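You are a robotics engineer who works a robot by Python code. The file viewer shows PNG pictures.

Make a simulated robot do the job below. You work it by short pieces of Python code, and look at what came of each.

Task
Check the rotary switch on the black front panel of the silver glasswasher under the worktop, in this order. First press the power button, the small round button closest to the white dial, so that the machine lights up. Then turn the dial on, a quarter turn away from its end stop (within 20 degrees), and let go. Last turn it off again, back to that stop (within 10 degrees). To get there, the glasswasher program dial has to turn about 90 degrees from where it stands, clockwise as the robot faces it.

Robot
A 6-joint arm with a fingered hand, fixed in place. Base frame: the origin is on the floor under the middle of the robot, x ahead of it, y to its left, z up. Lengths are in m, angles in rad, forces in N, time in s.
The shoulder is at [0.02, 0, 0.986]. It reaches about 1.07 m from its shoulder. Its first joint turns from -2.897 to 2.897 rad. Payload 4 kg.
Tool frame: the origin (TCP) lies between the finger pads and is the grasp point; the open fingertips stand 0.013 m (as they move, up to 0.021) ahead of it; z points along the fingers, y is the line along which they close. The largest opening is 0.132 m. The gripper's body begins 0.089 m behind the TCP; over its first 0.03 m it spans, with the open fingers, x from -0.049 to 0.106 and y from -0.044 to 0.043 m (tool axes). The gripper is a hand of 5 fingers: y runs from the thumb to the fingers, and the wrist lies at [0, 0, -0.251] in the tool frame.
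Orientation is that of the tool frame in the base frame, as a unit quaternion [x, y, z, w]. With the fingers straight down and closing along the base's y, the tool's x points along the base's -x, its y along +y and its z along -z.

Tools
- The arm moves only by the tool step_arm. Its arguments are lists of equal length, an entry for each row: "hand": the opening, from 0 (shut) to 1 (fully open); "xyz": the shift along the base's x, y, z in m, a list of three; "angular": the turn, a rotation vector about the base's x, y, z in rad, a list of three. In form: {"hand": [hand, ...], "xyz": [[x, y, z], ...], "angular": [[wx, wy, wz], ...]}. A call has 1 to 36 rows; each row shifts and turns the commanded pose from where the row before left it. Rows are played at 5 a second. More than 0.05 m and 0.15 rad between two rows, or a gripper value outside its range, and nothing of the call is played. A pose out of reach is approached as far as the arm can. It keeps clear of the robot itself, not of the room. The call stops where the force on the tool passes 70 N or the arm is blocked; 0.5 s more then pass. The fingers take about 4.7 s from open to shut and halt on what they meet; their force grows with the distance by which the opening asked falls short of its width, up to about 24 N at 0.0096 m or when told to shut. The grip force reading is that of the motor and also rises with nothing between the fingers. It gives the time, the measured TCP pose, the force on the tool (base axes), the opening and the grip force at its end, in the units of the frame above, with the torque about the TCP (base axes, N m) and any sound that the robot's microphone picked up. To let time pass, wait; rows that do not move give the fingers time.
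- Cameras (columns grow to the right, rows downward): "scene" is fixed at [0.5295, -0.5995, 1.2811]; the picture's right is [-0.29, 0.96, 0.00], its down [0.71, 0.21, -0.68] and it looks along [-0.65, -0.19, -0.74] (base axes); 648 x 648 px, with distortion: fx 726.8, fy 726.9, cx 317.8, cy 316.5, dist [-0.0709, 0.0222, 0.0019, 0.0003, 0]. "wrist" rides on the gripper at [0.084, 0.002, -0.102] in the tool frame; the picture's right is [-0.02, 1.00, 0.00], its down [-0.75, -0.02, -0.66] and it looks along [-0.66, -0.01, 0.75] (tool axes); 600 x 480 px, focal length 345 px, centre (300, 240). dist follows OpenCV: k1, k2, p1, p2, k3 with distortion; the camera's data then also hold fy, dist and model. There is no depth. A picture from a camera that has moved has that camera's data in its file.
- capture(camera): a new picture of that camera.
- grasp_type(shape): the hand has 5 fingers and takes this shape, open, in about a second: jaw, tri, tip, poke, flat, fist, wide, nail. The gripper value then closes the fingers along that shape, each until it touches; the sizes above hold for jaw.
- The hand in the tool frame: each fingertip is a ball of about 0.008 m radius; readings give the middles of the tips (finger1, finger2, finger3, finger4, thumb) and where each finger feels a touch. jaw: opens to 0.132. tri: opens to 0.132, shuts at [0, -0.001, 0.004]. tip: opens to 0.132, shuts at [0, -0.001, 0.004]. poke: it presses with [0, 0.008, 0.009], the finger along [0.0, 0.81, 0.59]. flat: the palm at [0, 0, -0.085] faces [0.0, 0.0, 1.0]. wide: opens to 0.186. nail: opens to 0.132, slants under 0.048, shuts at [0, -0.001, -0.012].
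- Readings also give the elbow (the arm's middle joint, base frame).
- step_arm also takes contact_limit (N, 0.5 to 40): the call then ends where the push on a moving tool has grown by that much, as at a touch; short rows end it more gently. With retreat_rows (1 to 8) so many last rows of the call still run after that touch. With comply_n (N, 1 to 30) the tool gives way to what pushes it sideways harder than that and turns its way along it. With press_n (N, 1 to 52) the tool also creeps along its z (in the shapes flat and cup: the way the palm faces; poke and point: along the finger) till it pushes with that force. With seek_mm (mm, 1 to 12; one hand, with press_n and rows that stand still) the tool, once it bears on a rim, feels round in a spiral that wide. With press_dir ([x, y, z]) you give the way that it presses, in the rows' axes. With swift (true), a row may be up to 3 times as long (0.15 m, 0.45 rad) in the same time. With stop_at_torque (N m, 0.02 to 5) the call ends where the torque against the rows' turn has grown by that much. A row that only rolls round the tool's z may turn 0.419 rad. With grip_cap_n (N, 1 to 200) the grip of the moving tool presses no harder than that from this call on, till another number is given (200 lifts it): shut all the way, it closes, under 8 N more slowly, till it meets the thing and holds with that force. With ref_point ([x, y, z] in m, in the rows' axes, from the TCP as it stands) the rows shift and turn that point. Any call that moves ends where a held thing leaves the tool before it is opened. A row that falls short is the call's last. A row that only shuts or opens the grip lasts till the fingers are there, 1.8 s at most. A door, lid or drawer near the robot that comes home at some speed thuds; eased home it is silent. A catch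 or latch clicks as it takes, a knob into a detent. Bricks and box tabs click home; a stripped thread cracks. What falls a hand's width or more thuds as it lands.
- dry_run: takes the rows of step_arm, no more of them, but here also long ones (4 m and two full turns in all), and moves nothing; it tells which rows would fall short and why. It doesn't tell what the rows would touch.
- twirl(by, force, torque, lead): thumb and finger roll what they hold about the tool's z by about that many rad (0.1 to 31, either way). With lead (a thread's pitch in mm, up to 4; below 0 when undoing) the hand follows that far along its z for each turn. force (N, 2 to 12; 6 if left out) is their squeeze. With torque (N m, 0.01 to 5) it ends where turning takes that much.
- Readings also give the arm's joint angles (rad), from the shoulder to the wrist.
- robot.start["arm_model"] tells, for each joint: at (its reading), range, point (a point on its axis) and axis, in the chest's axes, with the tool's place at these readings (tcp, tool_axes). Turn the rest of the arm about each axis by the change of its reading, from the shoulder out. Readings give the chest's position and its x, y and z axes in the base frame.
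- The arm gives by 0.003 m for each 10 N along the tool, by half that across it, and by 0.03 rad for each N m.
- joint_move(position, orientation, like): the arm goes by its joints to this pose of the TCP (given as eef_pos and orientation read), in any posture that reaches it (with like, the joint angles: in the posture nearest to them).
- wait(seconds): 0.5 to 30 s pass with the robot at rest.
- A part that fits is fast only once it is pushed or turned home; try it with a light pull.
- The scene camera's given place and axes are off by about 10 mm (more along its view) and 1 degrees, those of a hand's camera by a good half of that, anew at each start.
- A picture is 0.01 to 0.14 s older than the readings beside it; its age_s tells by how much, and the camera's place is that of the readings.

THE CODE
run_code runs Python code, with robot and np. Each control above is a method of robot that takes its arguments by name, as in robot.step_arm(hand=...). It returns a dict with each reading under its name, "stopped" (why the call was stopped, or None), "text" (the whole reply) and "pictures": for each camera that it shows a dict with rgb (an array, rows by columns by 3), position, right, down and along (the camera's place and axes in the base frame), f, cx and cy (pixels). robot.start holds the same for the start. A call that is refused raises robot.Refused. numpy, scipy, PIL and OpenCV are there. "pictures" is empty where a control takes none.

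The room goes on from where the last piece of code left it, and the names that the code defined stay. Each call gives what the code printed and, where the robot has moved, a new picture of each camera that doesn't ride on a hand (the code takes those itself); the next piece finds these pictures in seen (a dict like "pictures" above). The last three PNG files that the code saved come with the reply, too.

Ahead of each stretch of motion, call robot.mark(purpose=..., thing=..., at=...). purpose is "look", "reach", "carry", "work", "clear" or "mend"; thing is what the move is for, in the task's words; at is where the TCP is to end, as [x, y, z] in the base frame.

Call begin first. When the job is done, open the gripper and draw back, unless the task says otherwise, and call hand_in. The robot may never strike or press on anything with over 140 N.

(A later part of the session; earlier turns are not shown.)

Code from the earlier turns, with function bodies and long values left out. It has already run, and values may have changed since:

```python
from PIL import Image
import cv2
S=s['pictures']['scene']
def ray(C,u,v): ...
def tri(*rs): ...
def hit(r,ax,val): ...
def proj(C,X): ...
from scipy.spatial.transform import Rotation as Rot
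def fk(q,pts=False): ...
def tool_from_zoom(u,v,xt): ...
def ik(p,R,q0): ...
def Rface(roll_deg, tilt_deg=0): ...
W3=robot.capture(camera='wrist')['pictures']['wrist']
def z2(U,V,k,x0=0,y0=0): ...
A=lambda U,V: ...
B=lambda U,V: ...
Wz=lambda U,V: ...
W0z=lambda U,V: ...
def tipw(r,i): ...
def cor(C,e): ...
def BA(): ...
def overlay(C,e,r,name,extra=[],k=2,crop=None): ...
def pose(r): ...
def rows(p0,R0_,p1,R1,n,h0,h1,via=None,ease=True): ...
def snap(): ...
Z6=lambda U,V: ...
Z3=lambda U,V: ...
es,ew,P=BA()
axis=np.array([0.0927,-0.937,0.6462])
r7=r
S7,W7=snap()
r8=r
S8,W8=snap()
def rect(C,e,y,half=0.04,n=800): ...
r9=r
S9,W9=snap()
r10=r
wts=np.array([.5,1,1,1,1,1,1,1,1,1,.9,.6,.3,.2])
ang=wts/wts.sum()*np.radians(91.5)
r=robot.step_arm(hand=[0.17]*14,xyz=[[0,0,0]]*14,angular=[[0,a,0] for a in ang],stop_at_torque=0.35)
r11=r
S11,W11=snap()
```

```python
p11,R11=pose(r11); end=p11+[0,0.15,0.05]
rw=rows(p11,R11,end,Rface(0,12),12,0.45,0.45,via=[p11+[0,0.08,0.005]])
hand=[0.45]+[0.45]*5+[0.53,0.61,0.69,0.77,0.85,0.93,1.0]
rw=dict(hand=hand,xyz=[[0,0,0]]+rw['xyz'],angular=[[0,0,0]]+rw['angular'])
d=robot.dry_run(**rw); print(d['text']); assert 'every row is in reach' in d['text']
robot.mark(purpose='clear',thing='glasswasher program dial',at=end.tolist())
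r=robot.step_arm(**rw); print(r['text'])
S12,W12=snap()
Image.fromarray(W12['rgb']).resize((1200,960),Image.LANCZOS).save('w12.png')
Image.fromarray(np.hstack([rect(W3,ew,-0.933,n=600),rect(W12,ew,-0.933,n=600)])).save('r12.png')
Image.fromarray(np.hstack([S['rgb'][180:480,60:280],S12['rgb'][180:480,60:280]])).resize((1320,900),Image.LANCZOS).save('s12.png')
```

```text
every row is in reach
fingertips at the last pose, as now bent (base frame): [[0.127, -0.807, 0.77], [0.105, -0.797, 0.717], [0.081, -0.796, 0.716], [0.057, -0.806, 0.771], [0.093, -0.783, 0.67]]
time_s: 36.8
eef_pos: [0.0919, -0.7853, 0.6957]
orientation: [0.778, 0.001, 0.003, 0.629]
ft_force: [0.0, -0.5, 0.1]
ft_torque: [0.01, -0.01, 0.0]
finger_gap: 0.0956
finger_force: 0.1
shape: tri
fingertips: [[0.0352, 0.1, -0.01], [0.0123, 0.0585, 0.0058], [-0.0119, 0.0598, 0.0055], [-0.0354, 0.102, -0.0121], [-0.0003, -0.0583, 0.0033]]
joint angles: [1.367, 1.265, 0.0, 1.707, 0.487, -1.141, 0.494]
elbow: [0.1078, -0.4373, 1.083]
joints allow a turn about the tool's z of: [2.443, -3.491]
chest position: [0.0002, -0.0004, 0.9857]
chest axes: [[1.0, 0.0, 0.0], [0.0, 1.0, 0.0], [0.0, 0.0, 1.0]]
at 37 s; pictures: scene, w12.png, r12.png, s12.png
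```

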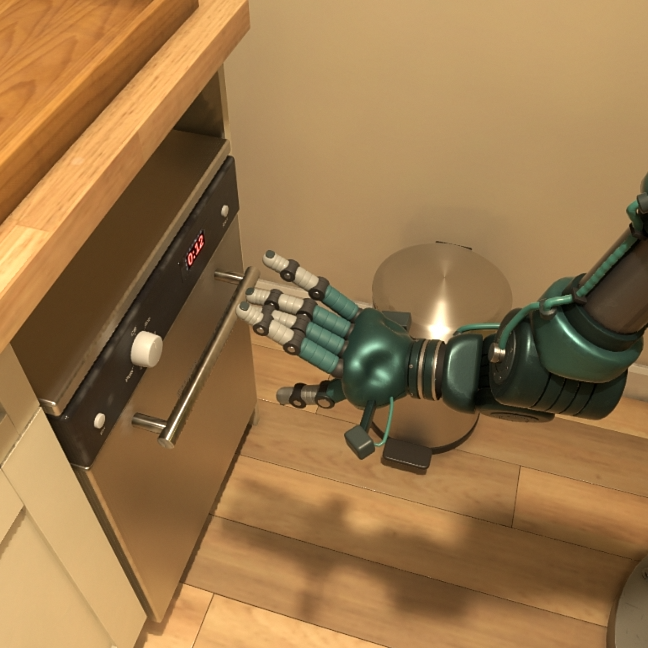

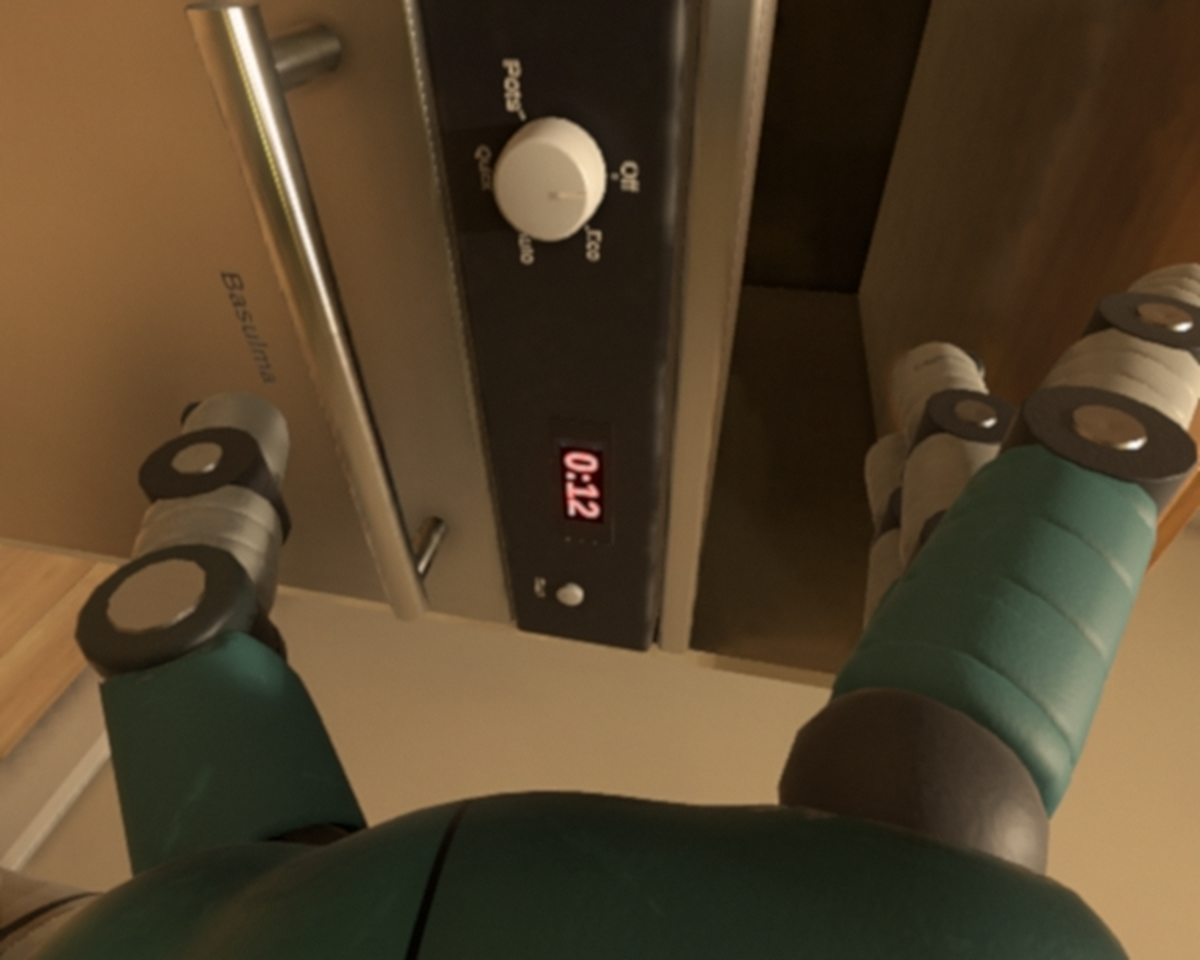

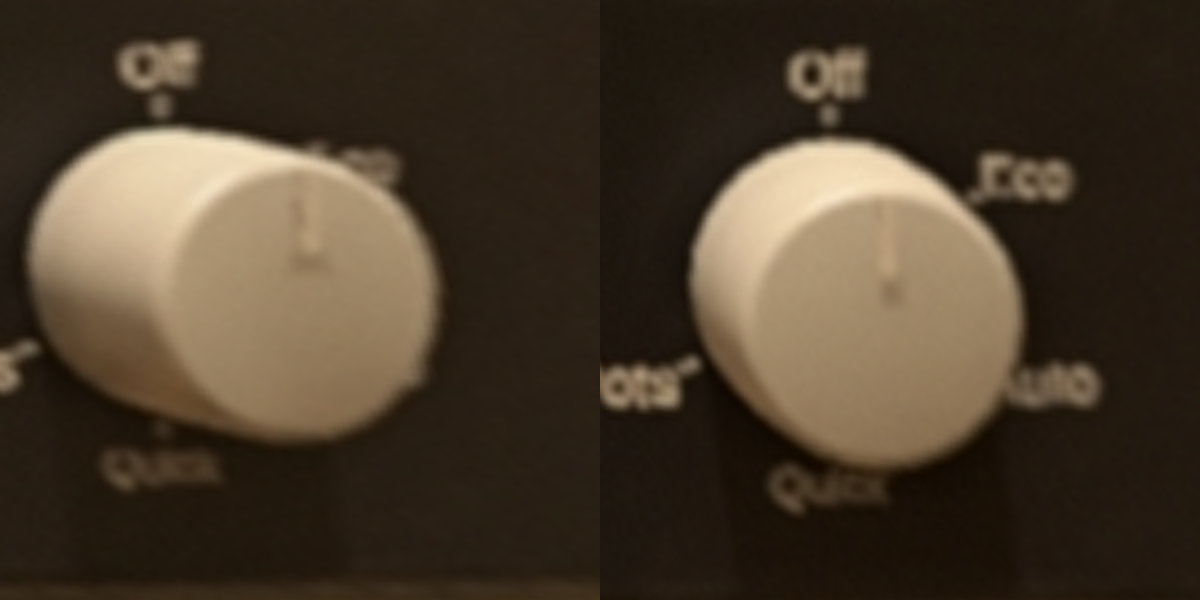

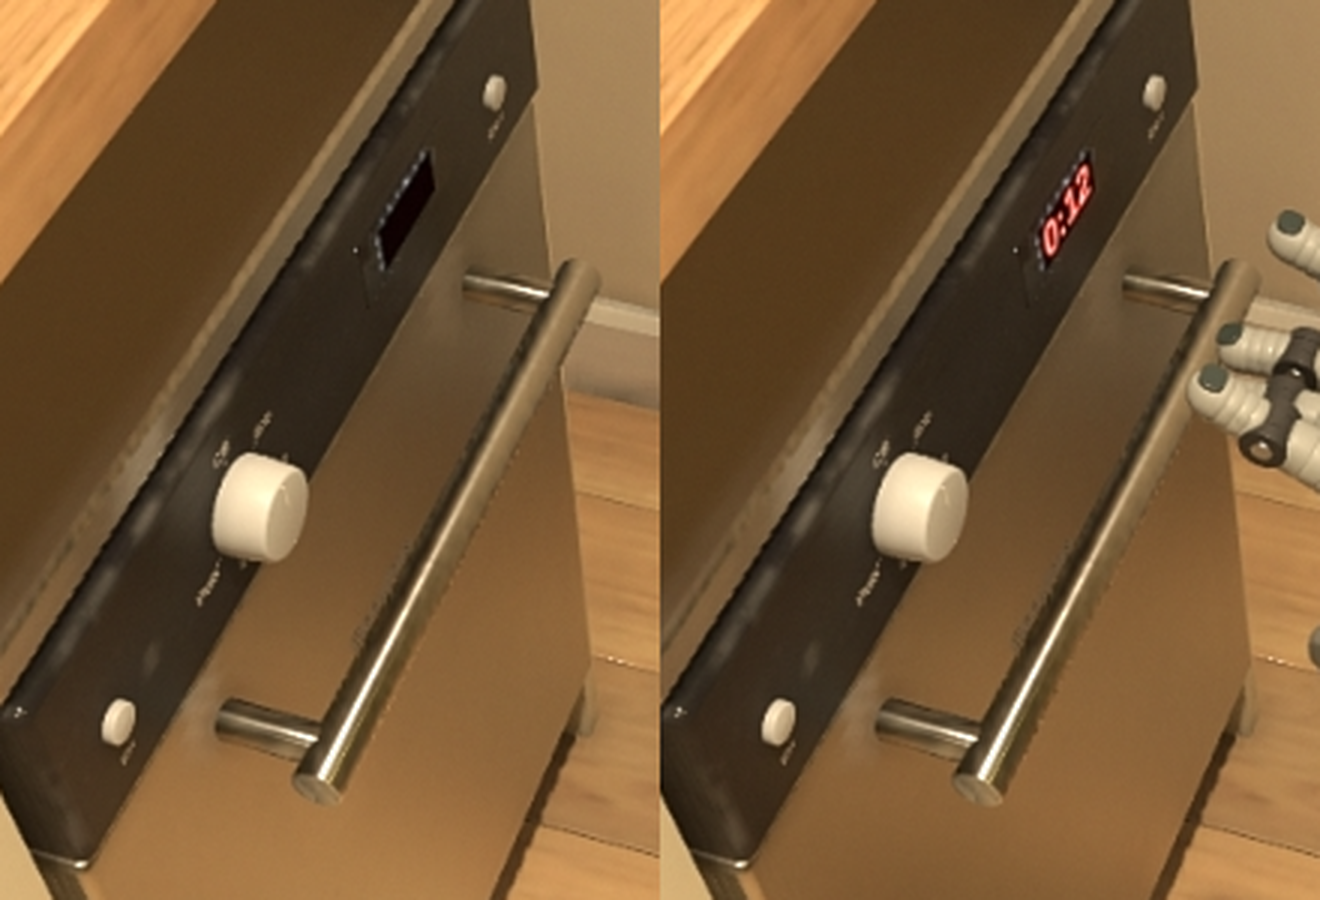

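Request:
hand_in()

```text
Handed in.
```

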